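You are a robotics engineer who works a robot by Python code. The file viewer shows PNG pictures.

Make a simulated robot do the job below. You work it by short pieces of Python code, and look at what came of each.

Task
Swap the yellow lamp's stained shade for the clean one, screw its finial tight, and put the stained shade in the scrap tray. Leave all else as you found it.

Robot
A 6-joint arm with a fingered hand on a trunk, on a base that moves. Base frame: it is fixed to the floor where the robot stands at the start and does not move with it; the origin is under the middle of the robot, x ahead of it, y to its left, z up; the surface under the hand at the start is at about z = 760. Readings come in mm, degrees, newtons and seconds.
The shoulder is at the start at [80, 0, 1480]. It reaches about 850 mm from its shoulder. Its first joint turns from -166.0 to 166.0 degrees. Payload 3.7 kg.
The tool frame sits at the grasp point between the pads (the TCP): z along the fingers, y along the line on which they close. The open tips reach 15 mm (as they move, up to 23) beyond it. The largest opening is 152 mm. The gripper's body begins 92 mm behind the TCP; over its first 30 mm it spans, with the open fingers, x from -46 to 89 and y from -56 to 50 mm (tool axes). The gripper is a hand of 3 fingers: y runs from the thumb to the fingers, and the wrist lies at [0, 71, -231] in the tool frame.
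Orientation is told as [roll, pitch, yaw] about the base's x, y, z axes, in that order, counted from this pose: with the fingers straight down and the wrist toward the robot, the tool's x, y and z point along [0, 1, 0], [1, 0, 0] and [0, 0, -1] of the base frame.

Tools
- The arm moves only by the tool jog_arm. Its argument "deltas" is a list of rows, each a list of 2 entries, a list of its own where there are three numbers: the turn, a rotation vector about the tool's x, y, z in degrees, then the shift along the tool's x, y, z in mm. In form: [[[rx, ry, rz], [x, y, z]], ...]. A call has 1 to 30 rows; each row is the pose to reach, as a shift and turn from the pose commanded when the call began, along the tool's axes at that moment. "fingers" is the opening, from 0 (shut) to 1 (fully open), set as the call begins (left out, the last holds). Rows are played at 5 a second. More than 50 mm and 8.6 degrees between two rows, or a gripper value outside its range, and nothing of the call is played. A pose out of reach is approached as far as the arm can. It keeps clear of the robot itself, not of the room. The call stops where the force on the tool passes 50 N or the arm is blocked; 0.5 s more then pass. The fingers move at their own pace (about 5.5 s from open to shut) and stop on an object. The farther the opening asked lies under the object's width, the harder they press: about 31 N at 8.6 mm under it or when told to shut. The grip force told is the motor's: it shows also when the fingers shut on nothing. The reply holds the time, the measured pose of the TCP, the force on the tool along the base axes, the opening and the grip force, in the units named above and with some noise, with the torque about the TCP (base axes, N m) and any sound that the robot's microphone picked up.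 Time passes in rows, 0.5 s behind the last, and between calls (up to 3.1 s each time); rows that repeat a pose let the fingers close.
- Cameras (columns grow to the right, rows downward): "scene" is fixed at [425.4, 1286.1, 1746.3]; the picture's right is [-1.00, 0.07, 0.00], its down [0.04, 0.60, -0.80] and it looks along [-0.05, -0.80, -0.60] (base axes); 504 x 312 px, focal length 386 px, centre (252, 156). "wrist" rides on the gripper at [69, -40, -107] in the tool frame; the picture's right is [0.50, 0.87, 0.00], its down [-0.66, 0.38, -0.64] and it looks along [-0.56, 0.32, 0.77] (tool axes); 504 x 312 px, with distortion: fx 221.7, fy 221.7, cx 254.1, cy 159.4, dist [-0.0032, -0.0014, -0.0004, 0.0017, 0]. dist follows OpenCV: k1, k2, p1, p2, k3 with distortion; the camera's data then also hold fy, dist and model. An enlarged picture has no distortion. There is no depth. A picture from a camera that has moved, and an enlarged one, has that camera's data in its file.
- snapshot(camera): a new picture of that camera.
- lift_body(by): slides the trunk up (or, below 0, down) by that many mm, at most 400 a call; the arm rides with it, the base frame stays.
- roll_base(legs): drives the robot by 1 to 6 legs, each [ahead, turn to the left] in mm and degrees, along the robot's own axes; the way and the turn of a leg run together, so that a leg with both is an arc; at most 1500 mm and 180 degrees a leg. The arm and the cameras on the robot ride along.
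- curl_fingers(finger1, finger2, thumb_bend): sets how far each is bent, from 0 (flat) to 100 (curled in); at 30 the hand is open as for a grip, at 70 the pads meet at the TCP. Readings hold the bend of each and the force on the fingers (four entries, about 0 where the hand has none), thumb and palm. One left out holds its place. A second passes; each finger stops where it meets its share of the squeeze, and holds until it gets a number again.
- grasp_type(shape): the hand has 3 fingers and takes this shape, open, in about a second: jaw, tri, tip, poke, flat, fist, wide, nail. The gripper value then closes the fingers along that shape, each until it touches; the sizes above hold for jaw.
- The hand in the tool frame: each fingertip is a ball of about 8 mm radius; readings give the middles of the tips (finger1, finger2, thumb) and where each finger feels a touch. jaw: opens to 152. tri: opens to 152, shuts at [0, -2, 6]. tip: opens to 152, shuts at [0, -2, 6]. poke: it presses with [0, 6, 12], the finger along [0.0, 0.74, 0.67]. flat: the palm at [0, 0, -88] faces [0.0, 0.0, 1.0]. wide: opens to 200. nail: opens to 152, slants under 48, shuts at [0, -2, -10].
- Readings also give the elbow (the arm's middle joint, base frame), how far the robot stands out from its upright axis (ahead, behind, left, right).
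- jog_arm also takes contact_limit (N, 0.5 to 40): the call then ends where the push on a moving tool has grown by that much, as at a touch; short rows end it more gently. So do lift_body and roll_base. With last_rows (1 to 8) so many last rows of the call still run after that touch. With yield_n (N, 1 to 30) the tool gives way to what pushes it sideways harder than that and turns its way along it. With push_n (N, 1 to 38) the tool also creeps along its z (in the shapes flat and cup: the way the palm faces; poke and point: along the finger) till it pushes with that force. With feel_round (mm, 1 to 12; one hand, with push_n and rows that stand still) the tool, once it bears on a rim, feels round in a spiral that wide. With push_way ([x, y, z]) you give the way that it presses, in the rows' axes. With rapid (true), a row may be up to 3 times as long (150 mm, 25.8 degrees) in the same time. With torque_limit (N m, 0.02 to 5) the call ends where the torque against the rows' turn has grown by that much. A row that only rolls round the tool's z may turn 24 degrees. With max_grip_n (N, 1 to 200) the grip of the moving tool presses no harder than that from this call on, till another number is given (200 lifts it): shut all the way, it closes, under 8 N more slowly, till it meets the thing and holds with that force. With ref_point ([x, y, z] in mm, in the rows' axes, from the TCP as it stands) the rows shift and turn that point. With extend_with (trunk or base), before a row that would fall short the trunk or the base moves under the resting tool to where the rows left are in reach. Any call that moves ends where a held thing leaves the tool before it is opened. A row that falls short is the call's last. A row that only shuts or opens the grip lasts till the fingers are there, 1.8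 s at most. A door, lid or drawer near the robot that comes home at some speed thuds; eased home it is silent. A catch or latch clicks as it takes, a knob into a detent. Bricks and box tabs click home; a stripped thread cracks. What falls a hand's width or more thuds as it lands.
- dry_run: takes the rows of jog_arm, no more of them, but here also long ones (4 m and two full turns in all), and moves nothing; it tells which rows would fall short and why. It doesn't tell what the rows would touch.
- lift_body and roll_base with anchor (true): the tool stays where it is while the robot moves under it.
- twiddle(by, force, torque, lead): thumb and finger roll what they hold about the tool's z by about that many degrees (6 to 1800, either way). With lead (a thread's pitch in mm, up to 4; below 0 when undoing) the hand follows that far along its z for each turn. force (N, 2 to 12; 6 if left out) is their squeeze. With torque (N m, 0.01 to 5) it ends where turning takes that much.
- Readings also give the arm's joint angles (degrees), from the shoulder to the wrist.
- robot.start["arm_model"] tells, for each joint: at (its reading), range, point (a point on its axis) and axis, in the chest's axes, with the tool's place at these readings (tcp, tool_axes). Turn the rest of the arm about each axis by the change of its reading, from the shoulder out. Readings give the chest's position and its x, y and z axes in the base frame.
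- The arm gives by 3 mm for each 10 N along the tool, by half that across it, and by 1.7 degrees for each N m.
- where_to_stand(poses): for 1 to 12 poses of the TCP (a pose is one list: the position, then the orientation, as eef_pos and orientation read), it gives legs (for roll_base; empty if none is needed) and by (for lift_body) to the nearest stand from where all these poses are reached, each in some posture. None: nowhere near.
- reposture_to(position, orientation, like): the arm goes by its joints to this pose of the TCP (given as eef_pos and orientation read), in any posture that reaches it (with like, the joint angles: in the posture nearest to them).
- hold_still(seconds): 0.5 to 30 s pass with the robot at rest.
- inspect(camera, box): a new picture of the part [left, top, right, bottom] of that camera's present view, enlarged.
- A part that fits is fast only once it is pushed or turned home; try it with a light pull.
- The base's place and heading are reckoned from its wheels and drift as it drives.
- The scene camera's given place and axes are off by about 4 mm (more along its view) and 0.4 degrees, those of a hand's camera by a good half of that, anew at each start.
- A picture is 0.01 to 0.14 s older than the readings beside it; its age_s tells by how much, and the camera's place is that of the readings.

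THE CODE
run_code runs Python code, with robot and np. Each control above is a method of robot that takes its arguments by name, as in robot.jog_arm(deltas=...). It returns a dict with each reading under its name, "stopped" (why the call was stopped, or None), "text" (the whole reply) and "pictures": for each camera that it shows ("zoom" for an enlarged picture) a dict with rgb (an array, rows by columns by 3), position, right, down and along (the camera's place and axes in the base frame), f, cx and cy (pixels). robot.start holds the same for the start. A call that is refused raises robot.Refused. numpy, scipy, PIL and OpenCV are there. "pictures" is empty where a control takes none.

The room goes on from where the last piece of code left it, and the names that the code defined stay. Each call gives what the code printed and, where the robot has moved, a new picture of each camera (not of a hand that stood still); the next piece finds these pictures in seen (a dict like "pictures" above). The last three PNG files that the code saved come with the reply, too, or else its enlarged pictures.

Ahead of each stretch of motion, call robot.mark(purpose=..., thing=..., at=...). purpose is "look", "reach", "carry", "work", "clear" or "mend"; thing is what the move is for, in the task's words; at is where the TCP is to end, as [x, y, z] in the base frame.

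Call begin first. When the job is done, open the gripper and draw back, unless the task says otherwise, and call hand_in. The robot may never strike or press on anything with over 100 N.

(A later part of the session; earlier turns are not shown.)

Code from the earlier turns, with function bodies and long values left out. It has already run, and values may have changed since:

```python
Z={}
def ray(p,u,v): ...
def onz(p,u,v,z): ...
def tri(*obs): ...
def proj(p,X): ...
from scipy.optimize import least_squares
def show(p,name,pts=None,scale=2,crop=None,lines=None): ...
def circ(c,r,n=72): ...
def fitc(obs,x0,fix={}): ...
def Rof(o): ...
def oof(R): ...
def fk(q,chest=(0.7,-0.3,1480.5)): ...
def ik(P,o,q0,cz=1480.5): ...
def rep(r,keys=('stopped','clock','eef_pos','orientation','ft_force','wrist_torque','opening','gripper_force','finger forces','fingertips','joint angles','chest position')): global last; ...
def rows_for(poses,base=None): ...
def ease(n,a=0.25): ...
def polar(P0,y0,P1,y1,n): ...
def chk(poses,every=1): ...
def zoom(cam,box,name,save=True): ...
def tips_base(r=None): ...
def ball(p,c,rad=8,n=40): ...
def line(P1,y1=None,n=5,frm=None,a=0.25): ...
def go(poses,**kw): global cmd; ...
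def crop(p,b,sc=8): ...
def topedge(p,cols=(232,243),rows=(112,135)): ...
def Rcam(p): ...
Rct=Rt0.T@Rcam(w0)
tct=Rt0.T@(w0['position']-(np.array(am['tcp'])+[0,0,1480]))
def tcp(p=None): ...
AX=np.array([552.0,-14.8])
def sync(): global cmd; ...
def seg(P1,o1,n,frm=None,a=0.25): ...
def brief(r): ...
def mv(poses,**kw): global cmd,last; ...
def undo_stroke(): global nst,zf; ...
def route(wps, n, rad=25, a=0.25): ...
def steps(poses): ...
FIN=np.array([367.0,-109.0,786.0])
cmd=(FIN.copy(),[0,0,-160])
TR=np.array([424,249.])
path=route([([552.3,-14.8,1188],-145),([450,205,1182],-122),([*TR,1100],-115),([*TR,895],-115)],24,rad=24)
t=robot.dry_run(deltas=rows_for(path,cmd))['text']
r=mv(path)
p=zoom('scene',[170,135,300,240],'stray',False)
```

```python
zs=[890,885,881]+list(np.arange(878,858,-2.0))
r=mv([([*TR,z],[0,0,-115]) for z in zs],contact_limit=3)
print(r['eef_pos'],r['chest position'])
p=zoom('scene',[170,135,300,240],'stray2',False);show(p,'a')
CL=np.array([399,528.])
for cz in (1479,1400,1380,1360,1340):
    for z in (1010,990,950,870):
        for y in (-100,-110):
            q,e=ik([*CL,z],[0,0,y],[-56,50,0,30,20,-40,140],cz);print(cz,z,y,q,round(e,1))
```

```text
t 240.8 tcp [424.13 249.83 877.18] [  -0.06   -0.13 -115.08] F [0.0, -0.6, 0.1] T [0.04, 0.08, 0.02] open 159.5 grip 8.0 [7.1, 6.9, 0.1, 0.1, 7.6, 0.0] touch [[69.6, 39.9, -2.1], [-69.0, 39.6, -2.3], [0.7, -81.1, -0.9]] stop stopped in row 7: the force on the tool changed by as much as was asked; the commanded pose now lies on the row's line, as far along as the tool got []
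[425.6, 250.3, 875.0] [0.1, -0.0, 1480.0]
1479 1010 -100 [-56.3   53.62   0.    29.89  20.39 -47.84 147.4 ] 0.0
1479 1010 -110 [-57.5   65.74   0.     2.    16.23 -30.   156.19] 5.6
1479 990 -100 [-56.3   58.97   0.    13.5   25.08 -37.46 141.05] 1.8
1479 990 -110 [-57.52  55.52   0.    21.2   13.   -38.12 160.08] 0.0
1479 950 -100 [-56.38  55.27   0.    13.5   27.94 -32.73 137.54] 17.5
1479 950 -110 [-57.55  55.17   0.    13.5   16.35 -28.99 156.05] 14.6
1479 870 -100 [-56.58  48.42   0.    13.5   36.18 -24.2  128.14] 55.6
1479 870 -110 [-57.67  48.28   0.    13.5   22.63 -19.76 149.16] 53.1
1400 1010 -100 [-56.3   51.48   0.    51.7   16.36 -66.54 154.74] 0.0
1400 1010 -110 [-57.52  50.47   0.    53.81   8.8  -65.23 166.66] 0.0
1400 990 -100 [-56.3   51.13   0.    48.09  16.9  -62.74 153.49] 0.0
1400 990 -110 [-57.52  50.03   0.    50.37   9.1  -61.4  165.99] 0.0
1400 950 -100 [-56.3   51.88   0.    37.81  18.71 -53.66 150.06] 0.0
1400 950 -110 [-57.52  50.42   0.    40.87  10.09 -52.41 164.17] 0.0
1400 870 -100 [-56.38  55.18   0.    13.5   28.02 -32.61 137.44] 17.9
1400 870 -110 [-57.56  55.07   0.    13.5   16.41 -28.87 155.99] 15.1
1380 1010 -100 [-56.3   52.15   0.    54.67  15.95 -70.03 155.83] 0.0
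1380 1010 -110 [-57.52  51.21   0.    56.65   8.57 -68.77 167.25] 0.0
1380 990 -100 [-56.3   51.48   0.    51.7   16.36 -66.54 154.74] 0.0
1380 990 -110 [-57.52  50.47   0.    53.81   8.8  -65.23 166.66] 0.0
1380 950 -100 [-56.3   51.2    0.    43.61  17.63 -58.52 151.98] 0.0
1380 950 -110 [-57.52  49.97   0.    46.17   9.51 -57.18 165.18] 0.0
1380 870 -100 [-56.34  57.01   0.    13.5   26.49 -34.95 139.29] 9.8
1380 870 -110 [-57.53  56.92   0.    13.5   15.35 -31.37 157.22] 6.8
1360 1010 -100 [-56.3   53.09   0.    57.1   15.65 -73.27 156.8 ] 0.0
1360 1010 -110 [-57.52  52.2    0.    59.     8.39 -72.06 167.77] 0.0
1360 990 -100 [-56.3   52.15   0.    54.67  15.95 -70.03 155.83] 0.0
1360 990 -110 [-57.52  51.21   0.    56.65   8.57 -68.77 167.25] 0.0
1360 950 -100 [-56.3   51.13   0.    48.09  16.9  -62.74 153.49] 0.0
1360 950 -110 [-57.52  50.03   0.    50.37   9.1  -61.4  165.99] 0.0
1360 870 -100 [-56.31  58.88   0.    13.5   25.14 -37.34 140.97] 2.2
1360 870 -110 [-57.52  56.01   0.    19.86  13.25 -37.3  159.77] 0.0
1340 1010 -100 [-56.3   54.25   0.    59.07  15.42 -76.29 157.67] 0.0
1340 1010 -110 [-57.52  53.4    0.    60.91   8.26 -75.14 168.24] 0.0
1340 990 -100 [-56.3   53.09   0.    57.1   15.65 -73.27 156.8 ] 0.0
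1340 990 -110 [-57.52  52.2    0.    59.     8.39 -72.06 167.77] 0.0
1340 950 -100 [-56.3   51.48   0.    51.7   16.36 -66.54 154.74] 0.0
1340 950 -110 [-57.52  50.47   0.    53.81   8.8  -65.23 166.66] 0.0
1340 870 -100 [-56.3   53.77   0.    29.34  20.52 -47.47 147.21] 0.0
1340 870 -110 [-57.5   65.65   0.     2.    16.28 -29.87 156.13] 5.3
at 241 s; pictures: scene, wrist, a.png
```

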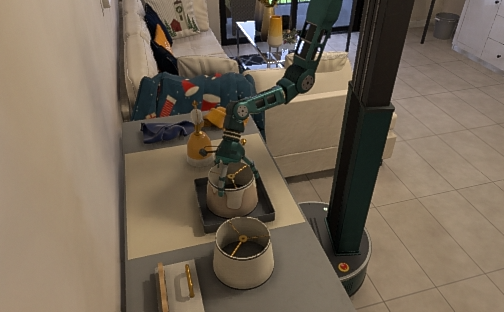

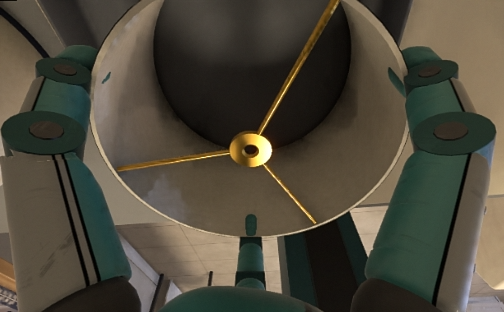

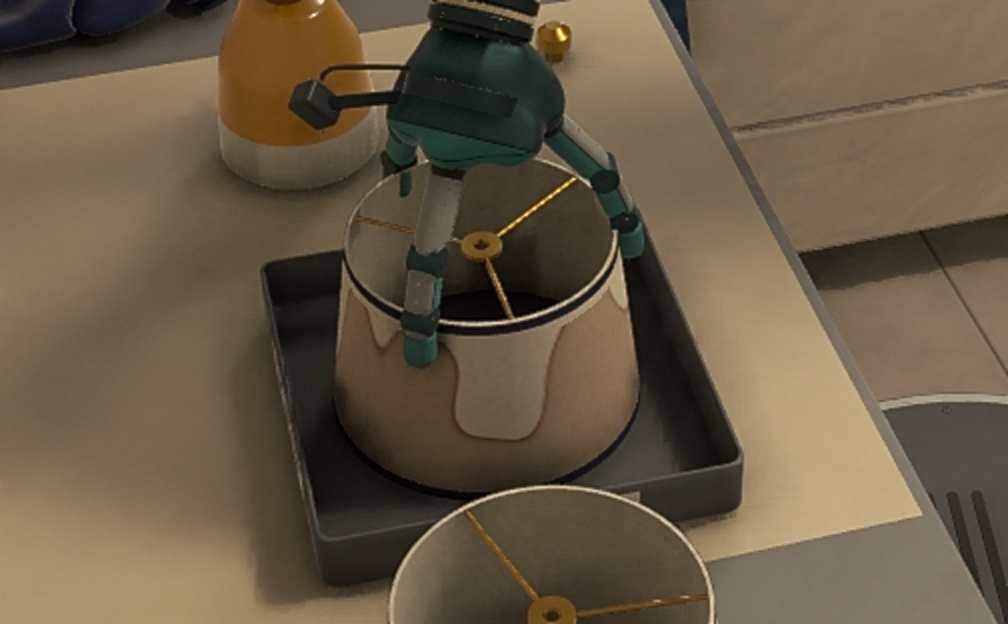

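```python
cmd=(np.array([424.3,249.5,876.0]),[0,0,-115])
robot.mark(purpose='clear',thing='stained shade',at=[424,250,950])
r=mv([cmd],fingers=1.0)
robot.mark(purpose='reach',thing='clean shade',at=[*CL,872])
path=route([([424.3,249.5,950],-114),([*CL,1020],-100)],14,rad=28)
steps(path)
t=robot.dry_run(deltas=rows_for(path,cmd))['text'];print(t)
if t.startswith('every'):
    r=mv(path);print(r['eef_pos'])
    p=zoom('wrist',[170,0,340,135],'wc1',False);show(p,'a',[circ([*CL,886],81)])
    p=zoom('scene',[190,160,290,260],'sc1',False);show(p,'b')
```

```text
t 242.2 tcp [424.03 249.65 877.43] [   0.04   -0.08 -115.09] F [-0.05, 0.03, -0.26] T [0.01, -0.02, 0.0] open 199.4 grip 0.0 [0.0, 0.0, 0.0, 0.0, 0.0, 0.0] touch None stop None []
max step 34.502358548995545 1.6755993889393181
every row is in reach
fingertips at the last pose, as now bent (base frame): [[482.0, 458.0, 1029.0], [297.0, 491.0, 1029.0], [418.0, 634.0, 1032.0]]
t 245.5 tcp [ 398.14  527.49 1022.27] [  0.35   0.02 -99.95] F [-0.1, 0.0, 0.3] T [0.01, 0.02, -0.01] open 198.6 grip 0.0 [0.1, 0.1, 0.1, 0.0, 0.1, 0.0] touch None stop None []
[398.7, 527.9, 1022.4]
at 245 s; pictures: scene, wrist, a.png, b.png
```

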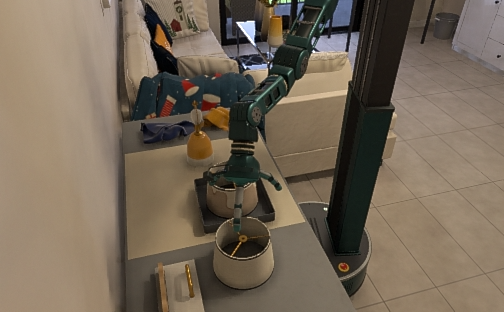

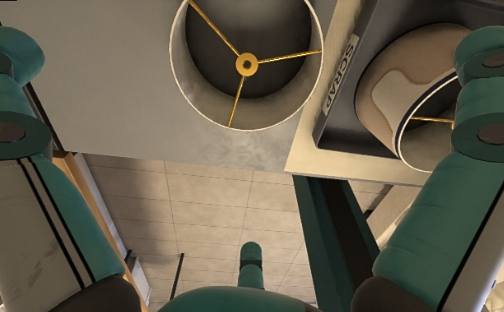

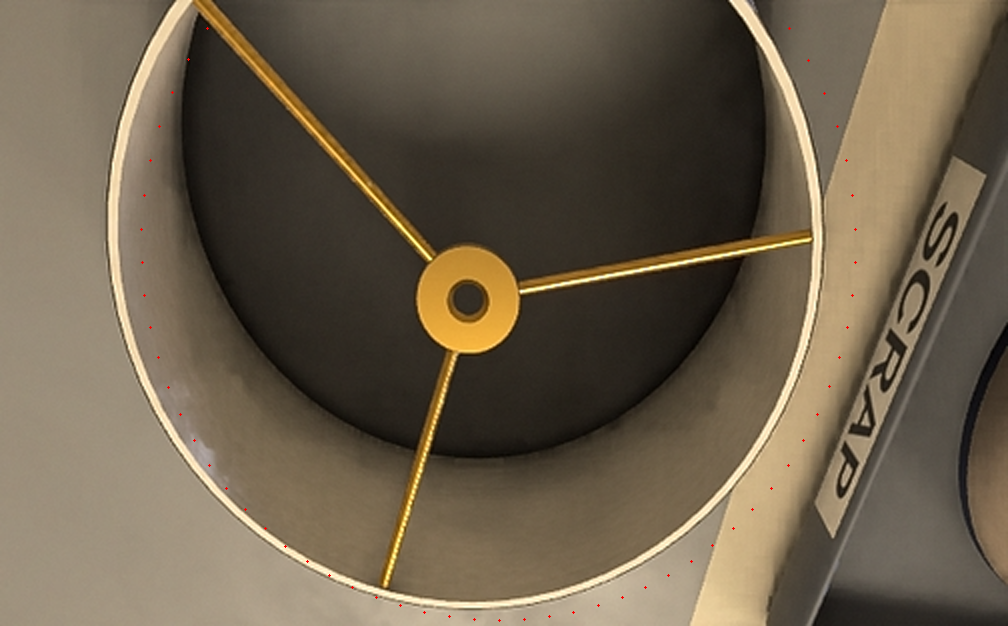

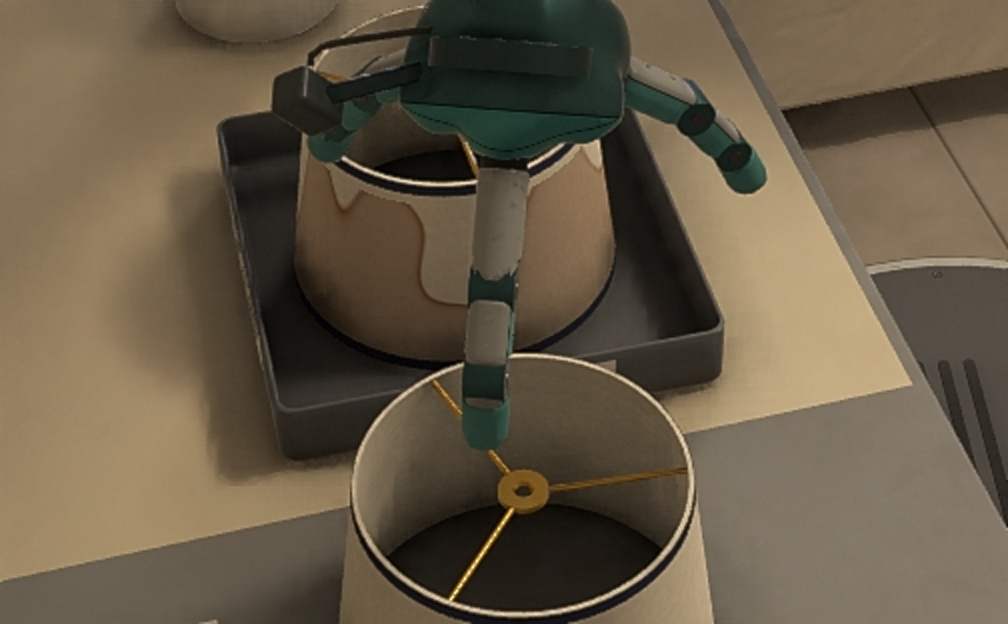

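```python
print(onz(Z['wc1'],234,149.5,880), onz(Z['sc1'],524/2,489/2,880))
r=robot.lift_body(by=-149);last=r;brief(r);print(r['eef_pos'],r['chest position'],r['joint angles'])
p=zoom('wrist',[209,125,293,177],'whub_new0',False);show(p,'a')
def intool(p,u,v,zt):
    d=Rct@np.array([(u-p['cx'])/p['f'],(v-p['cy'])/p['f'],1.]);return tct+d*(zt-tct[2])/d[2]
for zt in (-8,-10,-12,-14):
    A=intool(Z['whub_old'],244/2,305/2,zt);B=intool(Z['whub_old'],748/2,300/2,zt);print(zt,(A+B)/2,np.linalg.norm(A-B))
```

```text
[400.67 536.21 880.  ] [399.47 534.82 880.  ]
t 247.9 tcp [396.94 527.6  873.56] [   0.32    0.09 -100.09] F [0.1, -0.6, 0.2] T [0.02, 0.04, 0.02] open 198.6 grip 0.1 [0.0, 0.0, 0.1, 0.0, 0.1, 0.0] touch None stop None []
[398.2, 525.8, 873.7] [-0.1, 0.5, 1330.7] [-56.4, 51.3, 0.0, 37.3, 18.6, -52.4, 149.8]
-8 [ 2.07 -3.6  -8.  ] 23.74190636927232
-10 [  3.44  -4.34 -10.  ] 23.263171821401748
-12 [  4.8   -5.07 -12.  ] 22.784437273531182
-14 [  6.16  -5.81 -14.  ] 22.30570272566062
at 248 s; pictures: scene, wrist, a.png
```

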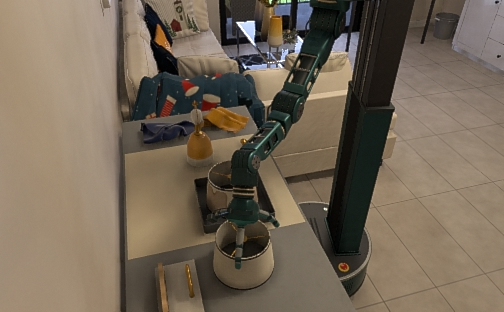

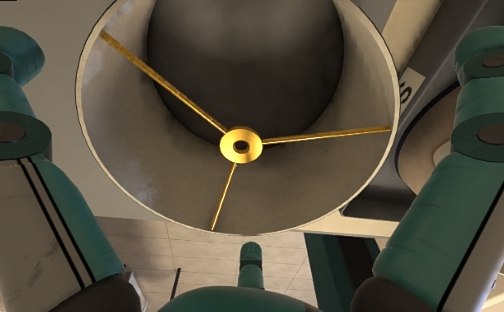

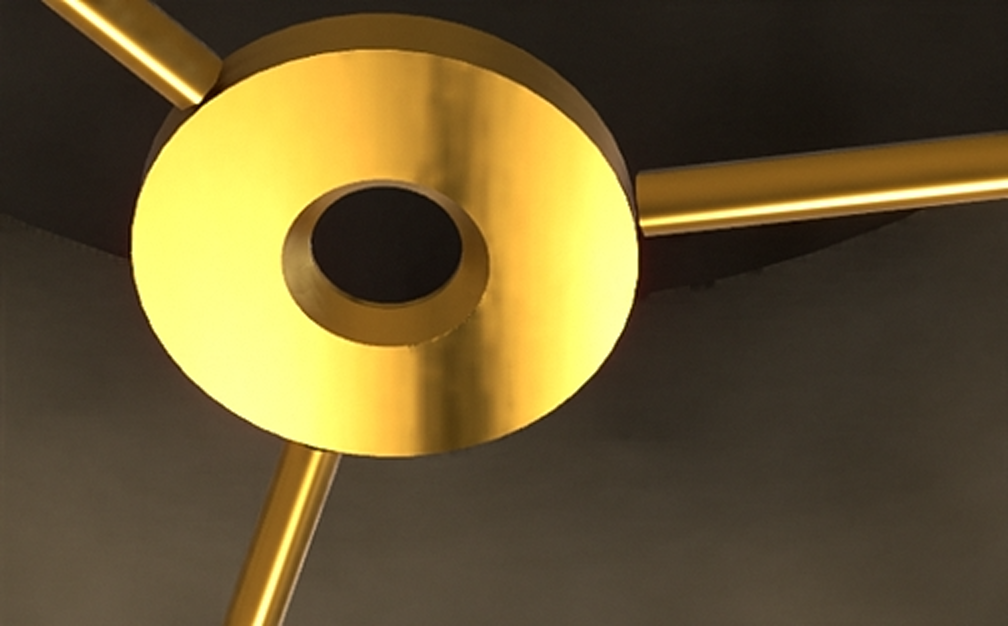

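```python
def toolcam(p):
    q=dict(p);q.update(position=tct,right=Rct[:,0],down=Rct[:,1],along=Rct[:,2]);return q
def disc(p,ext,rad=12.,x0=(0,0,-8)):
    q=toolcam(p)
    def f(c):
        uv=proj(q,circ(c,rad,360))*2
        e=np.array([uv[:,0].min(),uv[:,0].max(),uv[:,1].min(),uv[:,1].max()])
        return [a-b for a,b in zip(e,ext) if b is not None]
    r=least_squares(f,x0);return r.x,r.fun
ho,_=disc(Z['whub_old'],(244,748,102,498));print(ho,_)
hn,_=disc(Z['whub_new0'],(131,638,49,457));print(hn,_)
d=Rof([0,0,-100])@(hn-ho);print(d)
cmd=(np.array([398.0,527.3,873.5]),[0.3,0,-100])
tgt=cmd[0]+d
r=mv(seg(tgt,[0,0,-100],2)+[(tgt,[0,0,-100])]*3,fingers=0.0,max_grip_n=8);print(r['fingertips'])
p=zoom('wrist',[209,125,293,177],'whub_new1',False);show(p,'a')
```

```text
[ 0.72 -2.84 -6.75] [ 0.64 -0.65 -0.77  0.87]
[ 0.19 -8.59 -6.25] [-0.36  0.36  0.42 -0.48]
[ 0.47  5.75 -0.5 ]
t 249.4 tcp [397.46 532.78 872.03] [  -0.19    0.02 -100.12] F [0.16, -0.18, 0.1] T [-0.04, -0.03, 0.0] open 165.5 grip 0.1 [0.9, 0.3, 0.1, 0.1, 0.0, 0.0] touch [[69.5, 39.6, -8.7], [-68.6, 39.7, -12.8], None] stop None []
[[78.0, 45.2, 3.0], [-76.6, 43.4, 3.4], [0.6, -90.5, 1.7]]
at 250 s; pictures: scene, wrist, a.png
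```

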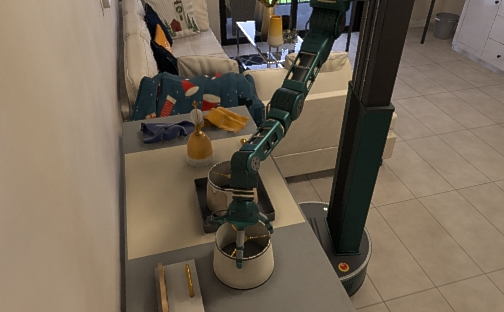

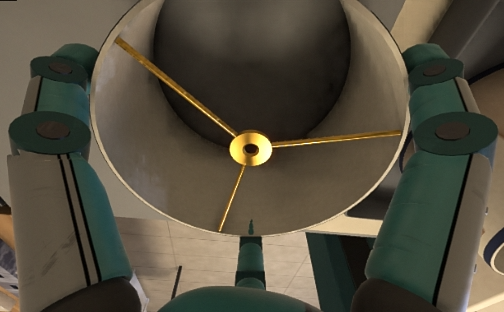

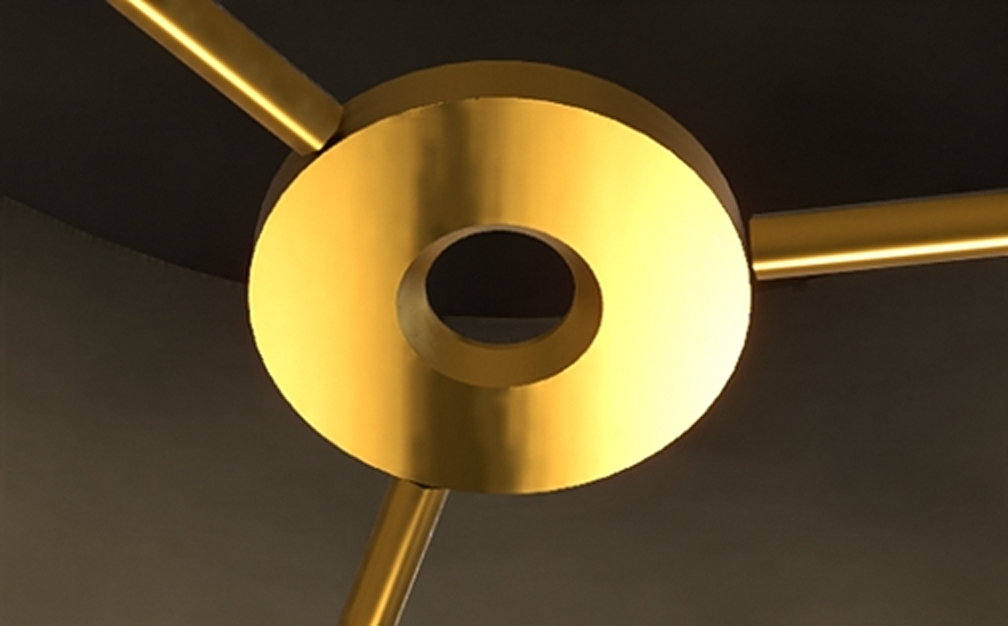

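```python
r=robot.hold_still(seconds=0.5);last=r;brief(r)
if r['gripper_force']>6:
    robot.mark(purpose='carry',thing='clean shade',at=[552,-15,1026])
    r=robot.lift_body(by=149);last=r;brief(r);print(r['eef_pos'],r['chest position'])
    cmd=(cmd[0]+[0,0,149],cmd[1])
    path=route([([490,180,1186],-123),([552.0,-14.8,1188],-145),([552.0,-14.8,1050],-145)],23,rad=20)
    steps(path)
    t=robot.dry_run(deltas=rows_for(path,cmd))['text'];print(t)
    if t.startswith('every') and r['gripper_force']>5 and r['opening']>150:
        r=mv(path);print(r['eef_pos'])
        p=zoom('wrist',[209,105,293,177],'wins1',False);show(p,'a')
        p=zoom('scene',[170,82,222,114],'sins1',False);show(p,'b')
```

```text
t 250.2 tcp [396.4  533.16 873.23] [  -0.2     0.04 -100.  ] F [-0.48, -0.16, 1.08] T [0.04, 0.0, 0.03] open 160.0 grip 8.6 [7.2, 7.9, 0.1, 0.0, 5.3, 0.0] touch [[71.5, 40.6, -4.4], [-67.7, 39.2, -2.6], [0.0, -80.7, 0.3]] stop None []
t 252.6 tcp [ 397.7   533.26 1019.91] [  -0.18    0.03 -100.1 ] F [-0.2, -0.2, -1.4] T [0.02, -0.01, 0.01] open 157.9 grip 7.3 [7.5, 8.2, 0.0, 0.0, 6.4, 0.0] touch [[71.2, 40.2, -5.4], [-67.5, 38.5, -2.6], [1.0, -79.6, -1.5]] stop None []
[398.7, 534.3, 1020.7] [0.2, 0.6, 1479.5]
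max step 43.034109531017755 4.630982385634383
every row is in reach
fingertips at the last pose, as now bent (base frame): [[559.0, -103.0, 1044.0], [473.0, 21.0, 1043.0], [622.0, 35.0, 1044.0]]
t 257.7 tcp [ 549.7   -14.32 1046.6 ] [  -0.23   -0.15 -145.31] F [0.0, 0.4, -2.0] T [0.0, 0.0, 0.01] open 156.6 grip 8.3 [5.9, 8.4, 0.1, 0.1, 6.3, 0.0] touch [[70.5, 39.6, -5.5], [-67.6, 38.9, -1.2], [0.8, -81.0, 0.1]] stop None []
[550.8, -14.2, 1046.6]
at 258 s; pictures: scene, wrist, a.png, b.png
```

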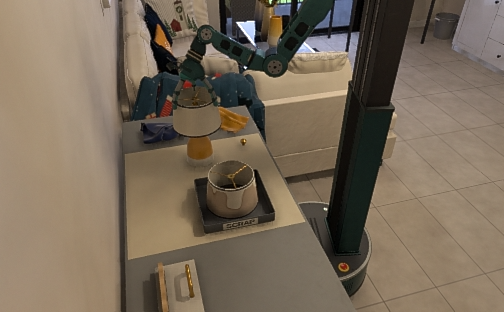

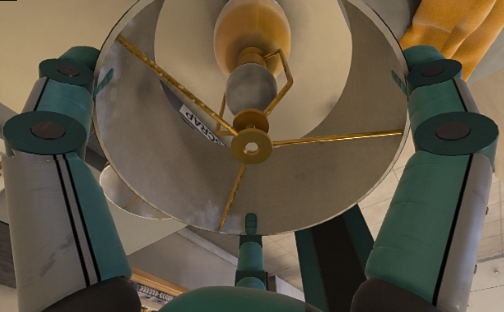

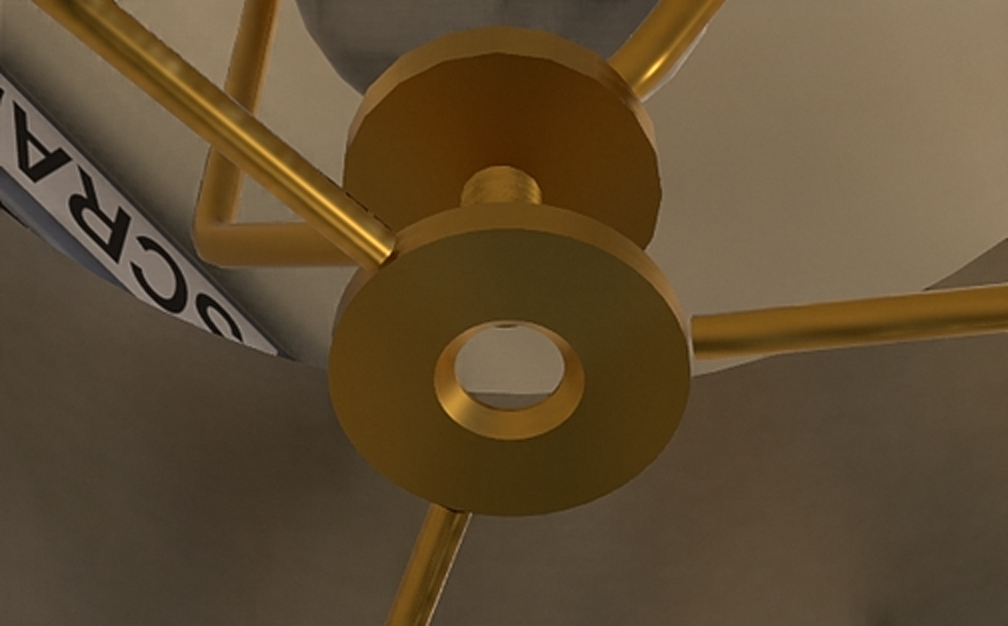

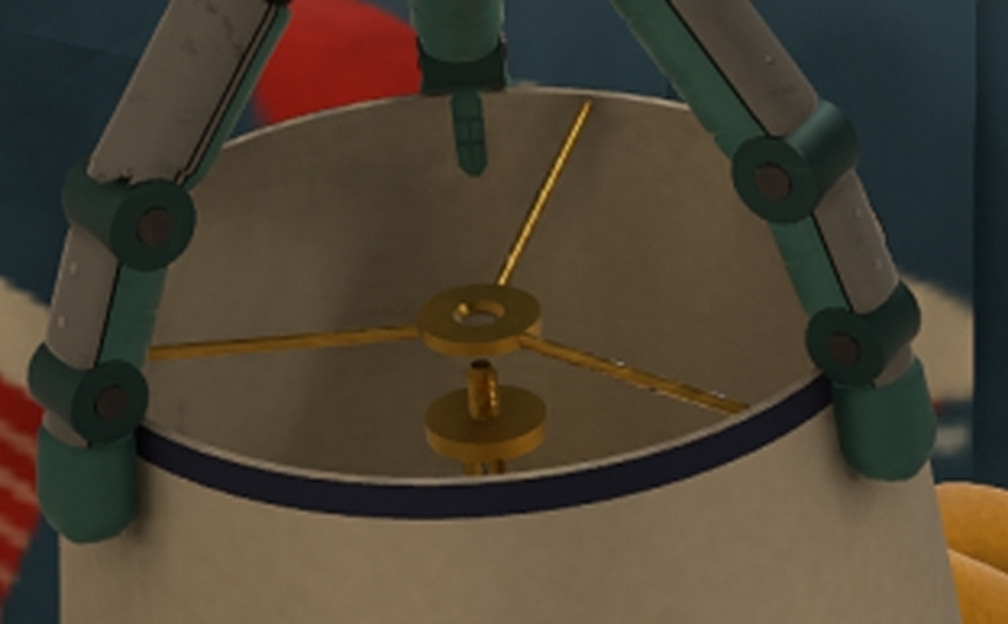

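```python
h,_=disc(Z['wins1'],(329,691,228,516));print(h,_)
sd,_=disc(Z['wins1'],(343,662,53,None),x0=(0,0,15));print(sd,_)
print(Rof([0,0,-145])@(sd-h))
# relative stereo
qh=proj(toolcam(Z['wins1']),h);qs=proj(toolcam(Z['wins1']),sd)
H=tri((Z['wins1'],*qh),(Z['sins1'],479.5/2,313.5/2));S=tri((Z['wins1'],*qs),(Z['sins1'],485.5/2,414/2))
print(H,S,S[0]-H[0])
h0,_=disc(Z['wlift_old'],(317,681,243,531));s0,_=disc(Z['wlift_old'],(346,666,108,None),x0=(0,0,15));print(h0,s0,Rof([0,0,-145])@(s0-h0))
```

```text
[ 1.53 -2.4  -5.38] [ 0.14 -0.14 -0.16  0.18]
[ 1.33 -3.15 17.11] [ 0. -0. -0.]
[  0.5    0.59 -22.49]
(array([ 551.07,  -12.85, 1048.39]), [0.9, 0.9]) (array([ 551.95,  -12.56, 1026.34]), [0.7, 0.7]) [  0.88   0.29 -22.05]
[ 0.9  -2.87 -6.61] [-0.94 -1.53 14.18] [ -2.15   0.74 -20.79]
at 258 s; pictures: none, as the robot has not moved
```

```python
c0=cmd[0].copy()
dz=[3,6,8,10,12,14,16,18,19.5,21,22.5,24]
r=mv([(c0+[0.8,0.4,-d],[0,0,-145]) for d in dz],contact_limit=3);print(r['eef_pos'])
p=zoom('wrist',[209,125,293,177],'wins2',False);show(p,'a')
p=zoom('scene',[170,82,222,114],'sins2',False);show(p,'b')
```

```text
t 260.5 tcp [ 552.83  -15.63 1028.45] [  -0.24   -0.21 -145.19] F [-0.3, -0.2, -1.3] T [-0.02, -0.01, 0.04] open 156.7 grip 8.1 [6.0, 8.5, 0.0, 0.0, 6.8, 0.0] touch [[71.4, 40.7, -4.6], [-67.5, 38.3, -1.8], [1.7, -80.3, -1.1]] stop stopped in row 12: the force on the tool changed by as much as was asked; the commanded pose now lies on the row's line, as far along as the tool got []
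[551.8, -15.0, 1027.1]
at 261 s; pictures: scene, wrist, a.png, b.png
```

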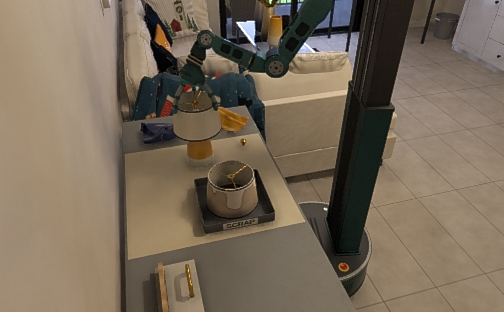

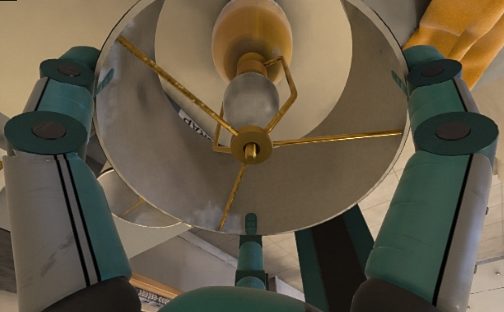

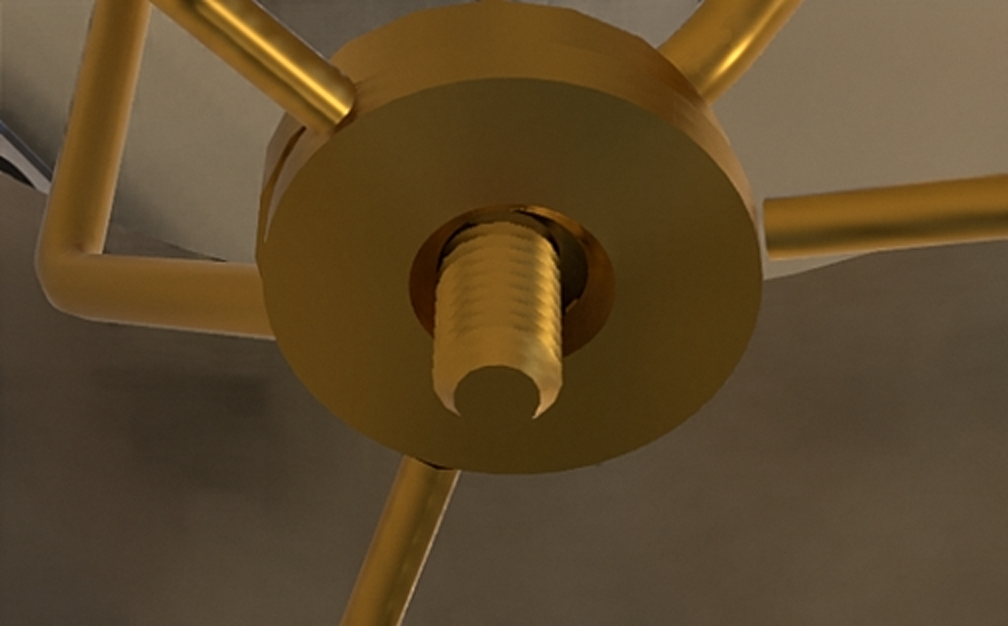

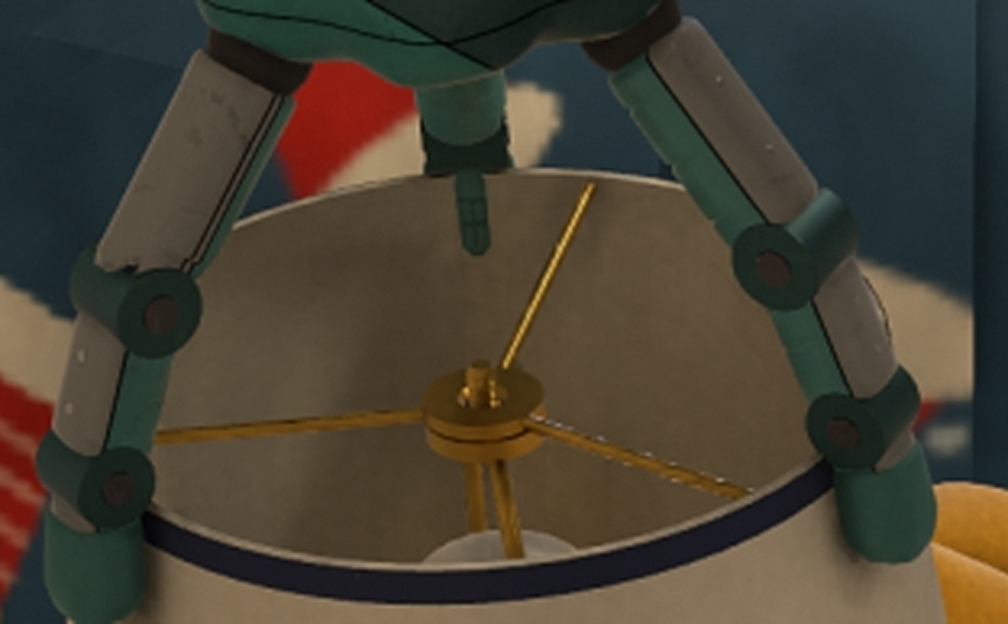

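```python
cmd=(np.array([551.9,-14.9,1027.5]),[-0.2,-0.15,-145.2])
robot.mark(purpose='clear',thing='clean shade',at=[552,-15,1080])
r=mv([cmd],fingers=0.93)
r=mv(seg([551.9,-14.9,1082],[0,0,-146],4))
p=zoom('scene',[170,82,222,114],'sins3',False);show(p,'a')
robot.mark(purpose='reach',thing='finial',at=FIN.tolist())
r=robot.grasp_type(shape='tip');last=r
path=route([([385,-100,1082],-158),([367,-109,1035],-160),([367,-109,812],-160)],19,rad=24)
steps(path)
t=robot.dry_run(deltas=rows_for(path,cmd))['text'];print(t)
if t.startswith('every'):
    r=mv(path,fingers=0.3);print(r['eef_pos'])
    p=zoom('scene',[218,122,274,157],'sg4',False);show(p,'b')
    p=zoom('wrist',[180,90,330,183],'wg4',False);show(p,'c')
```

```text
t 262.0 tcp [ 552.97  -15.56 1028.44] [  -0.18   -0.16 -145.19] F [0.06, -0.12, -0.61] T [0.0, -0.01, 0.02] open 186.5 grip 0.1 [0.1, 0.0, 0.0, 0.0, 0.0, 0.0] touch None stop None []
t 263.2 tcp [ 550.23  -13.93 1083.17] [  -0.04   -0.   -145.64] F [-0.9, -0.2, 0.3] T [0.0, -0.01, -0.02] open 186.8 grip 0.1 [0.1, 0.0, 0.0, 0.0, 0.0, 0.1] touch None stop None []
max step 32.38392141886561 2.0743013464172577
every row is in reach
fingertips at the last pose, as now bent (base frame): [[352.0, -193.0, 806.0], [301.0, -54.0, 807.0], [447.0, -80.0, 806.0]]
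t 268.3 tcp [ 365.31 -109.98  811.74] [   0.05    0.01 -159.78] F [-0.1, -0.8, 0.6] T [0.05, -0.01, 0.02] open 46.0 grip 0.3 [0.0, 0.1, 0.1, 0.0, 0.0, 0.0] touch None stop None []
[366.1, -109.4, 812.4]
at 268 s; pictures: scene, wrist, a.png, b.png, c.png
```

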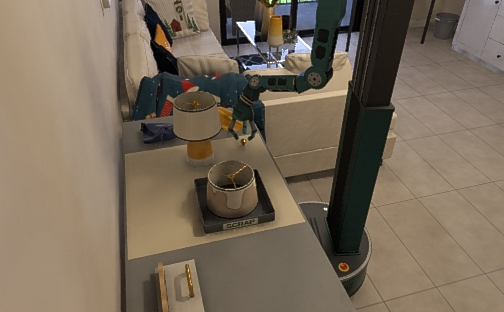

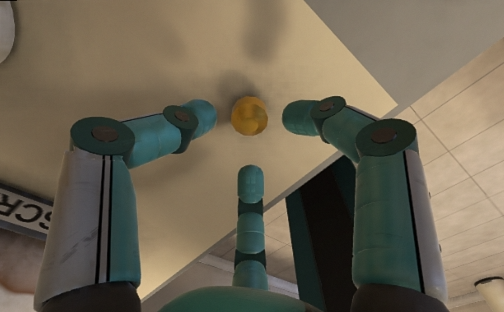

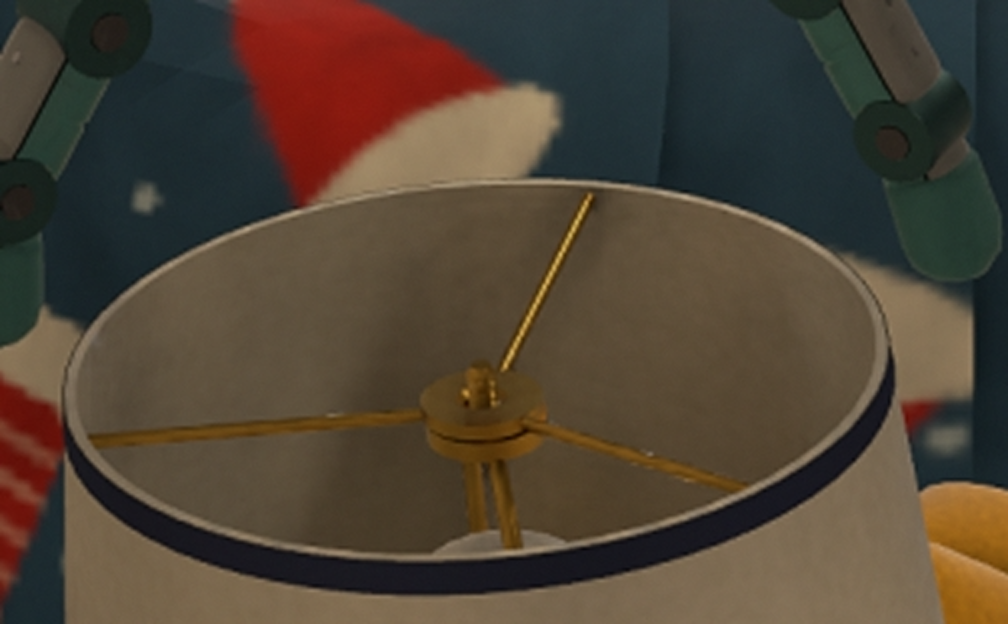

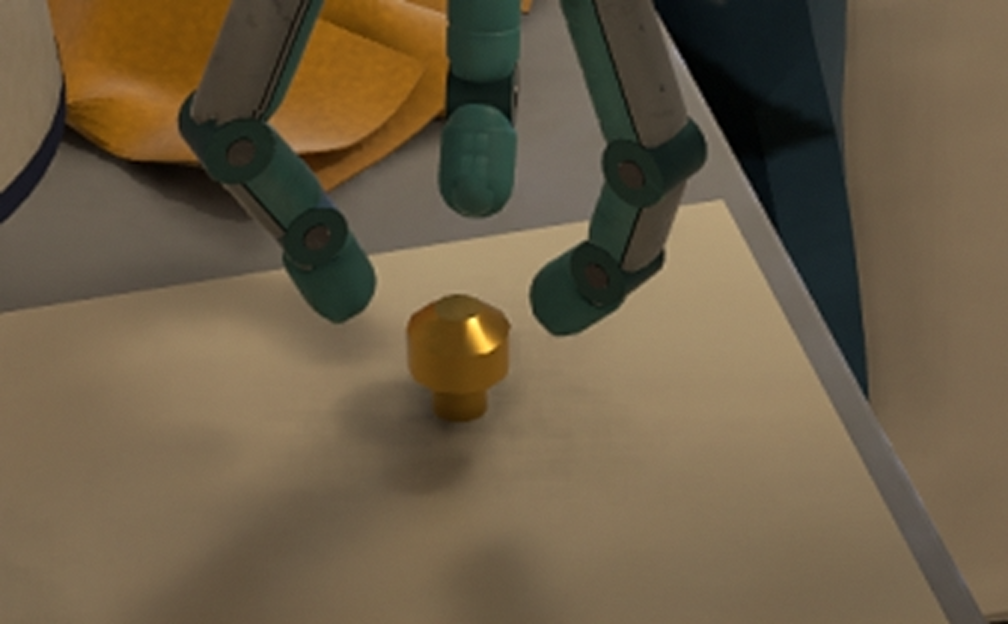

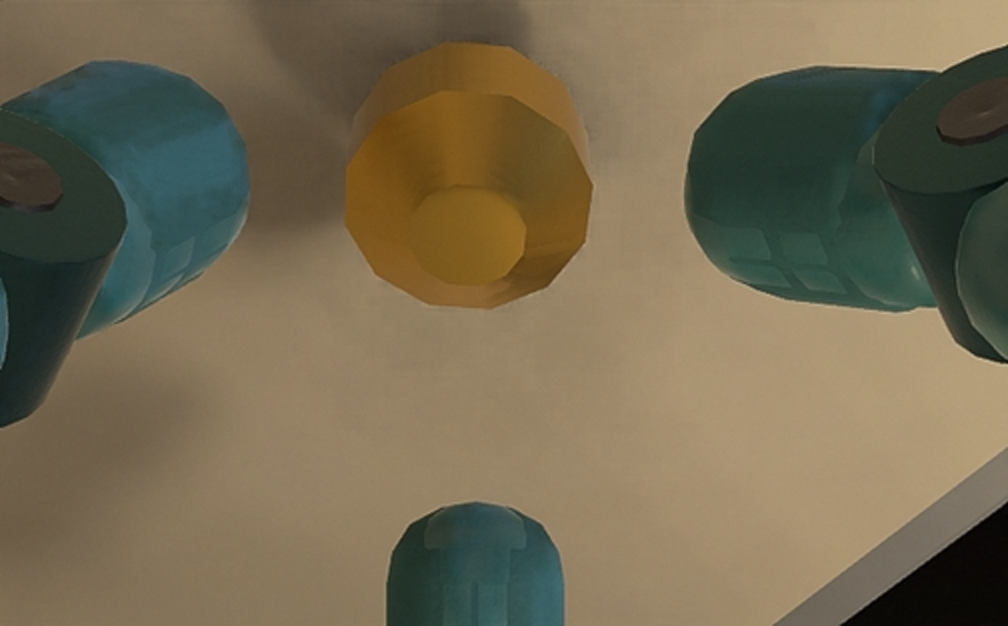

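```python
ref=intool(Z['wg3'],479/2,408/2,-6);now=intool(Z['wg4'],468/2,236/2,20);print(ref,now)
d=Rof([0,0,-160])@(now-ref);print(d)
r=mv(seg(cmd[0]+d+[0,0,-0.5],[0,0,-160],4),fingers=0.22)
p=zoom('scene',[218,122,274,157],'sg5',False);show(p,'b')
p=zoom('wrist',[180,90,330,183],'wg5',False);show(p,'c')
p=zoom('scene',[170,82,222,114],'sins4',False);show(p,'a')
```

```text
[ 0.64 -2.24 -6.  ] [ 1.11 -4.05 20.  ]
[  1.86   0.18 -26.  ]
t 269.6 tcp [ 367.5  -108.93  786.04] [  -0.04    0.04 -159.66] F [0.2, 0.1, -0.6] T [0.04, 0.02, -0.02] open 33.4 grip 0.0 [0.0, 0.1, 0.0, 0.0, 0.0, 0.1] touch None stop None []
at 270 s; pictures: scene, wrist, b.png, c.png, a.png
```

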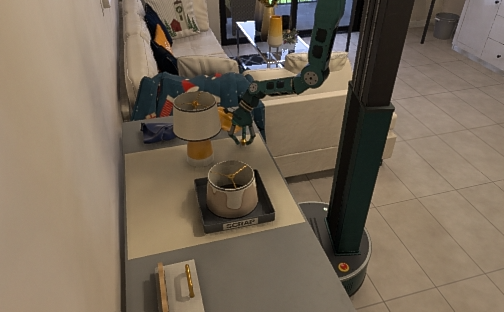

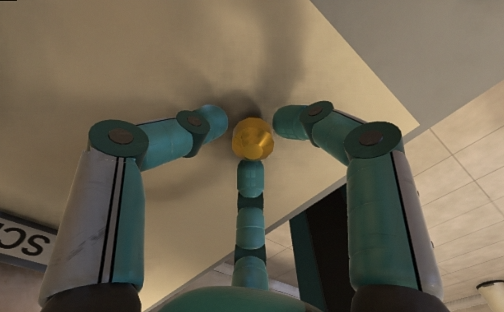

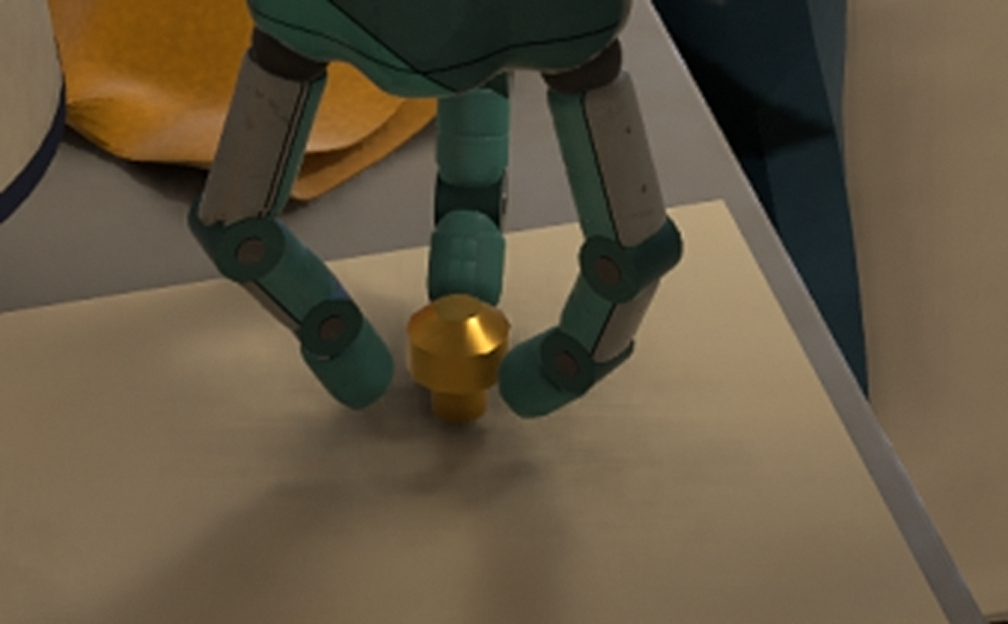

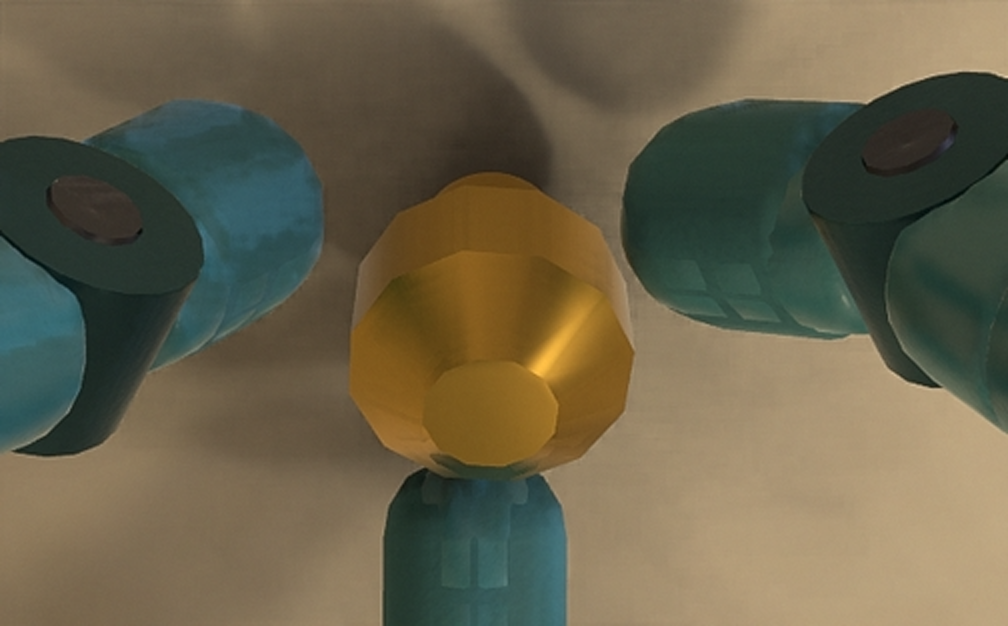

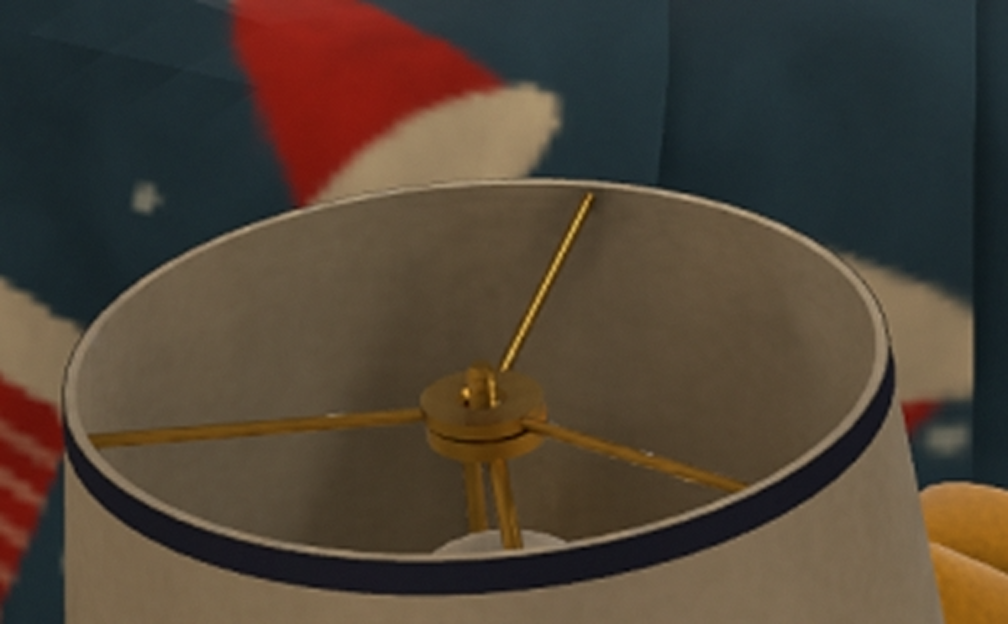

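```python
tg=(cmd[0]+[-0.55,-0.7,0],[0,0,-160])
r=mv([tg]*3,fingers=0.0,max_grip_n=8)
p=zoom('wrist',[180,90,330,183],'wg6',False);show(p,'c')
robot.mark(purpose='carry',thing='finial',at=[552,-15,1063])
path=route([([368,-109,1040],-160),([383,-100,1096],-156),([*AX,1098],-112),([*AX,1075],-100)],23,rad=20)
steps(path)
t=robot.dry_run(deltas=rows_for(path,cmd))['text'];print(t)
if t.startswith('every') and r['gripper_force']>5 and 18<r['opening']<27:
    r=mv(path);print(r['eef_pos'])
    p=zoom('scene',[170,82,222,114],'sf11',False);show(p,'a')
    p=zoom('wrist',[200,90,300,170],'wf11',False);show(p,'b')
```

```text
t 270.9 tcp [ 367.28 -108.87  785.77] [  -0.06    0.02 -159.68] F [0.21, -0.39, 0.18] T [-0.03, -0.03, 0.02] open 21.9 grip 5.9 [4.4, 4.9, 0.0, 0.0, 4.8, 0.0] touch [[11.5, 6.2, 6.2], [-10.9, 7.1, 5.3], [0.0, -11.7, 5.6]] stop None []
max step 30.4603868331044 7.081101348522424
every row is in reach
fingertips at the last pose, as now bent (base frame): [[566.0, -27.0, 1070.0], [533.0, -22.0, 1069.0], [554.0, 3.0, 1069.0]]
t 276.0 tcp [ 549.47  -14.76 1076.1 ] [ -0.01   0.32 -99.95] F [0.0, -0.1, -0.2] T [0.01, -0.02, 0.01] open 21.9 grip 8.3 [6.5, 6.8, 0.0, 0.0, 6.6, 0.0] touch [[11.0, 7.7, 6.0], [-12.6, 7.1, 5.9], [0.4, -12.7, 6.3]] stop None []
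[549.7, -14.8, 1075.8]
at 276 s; pictures: scene, wrist, c.png, a.png, b.png
```

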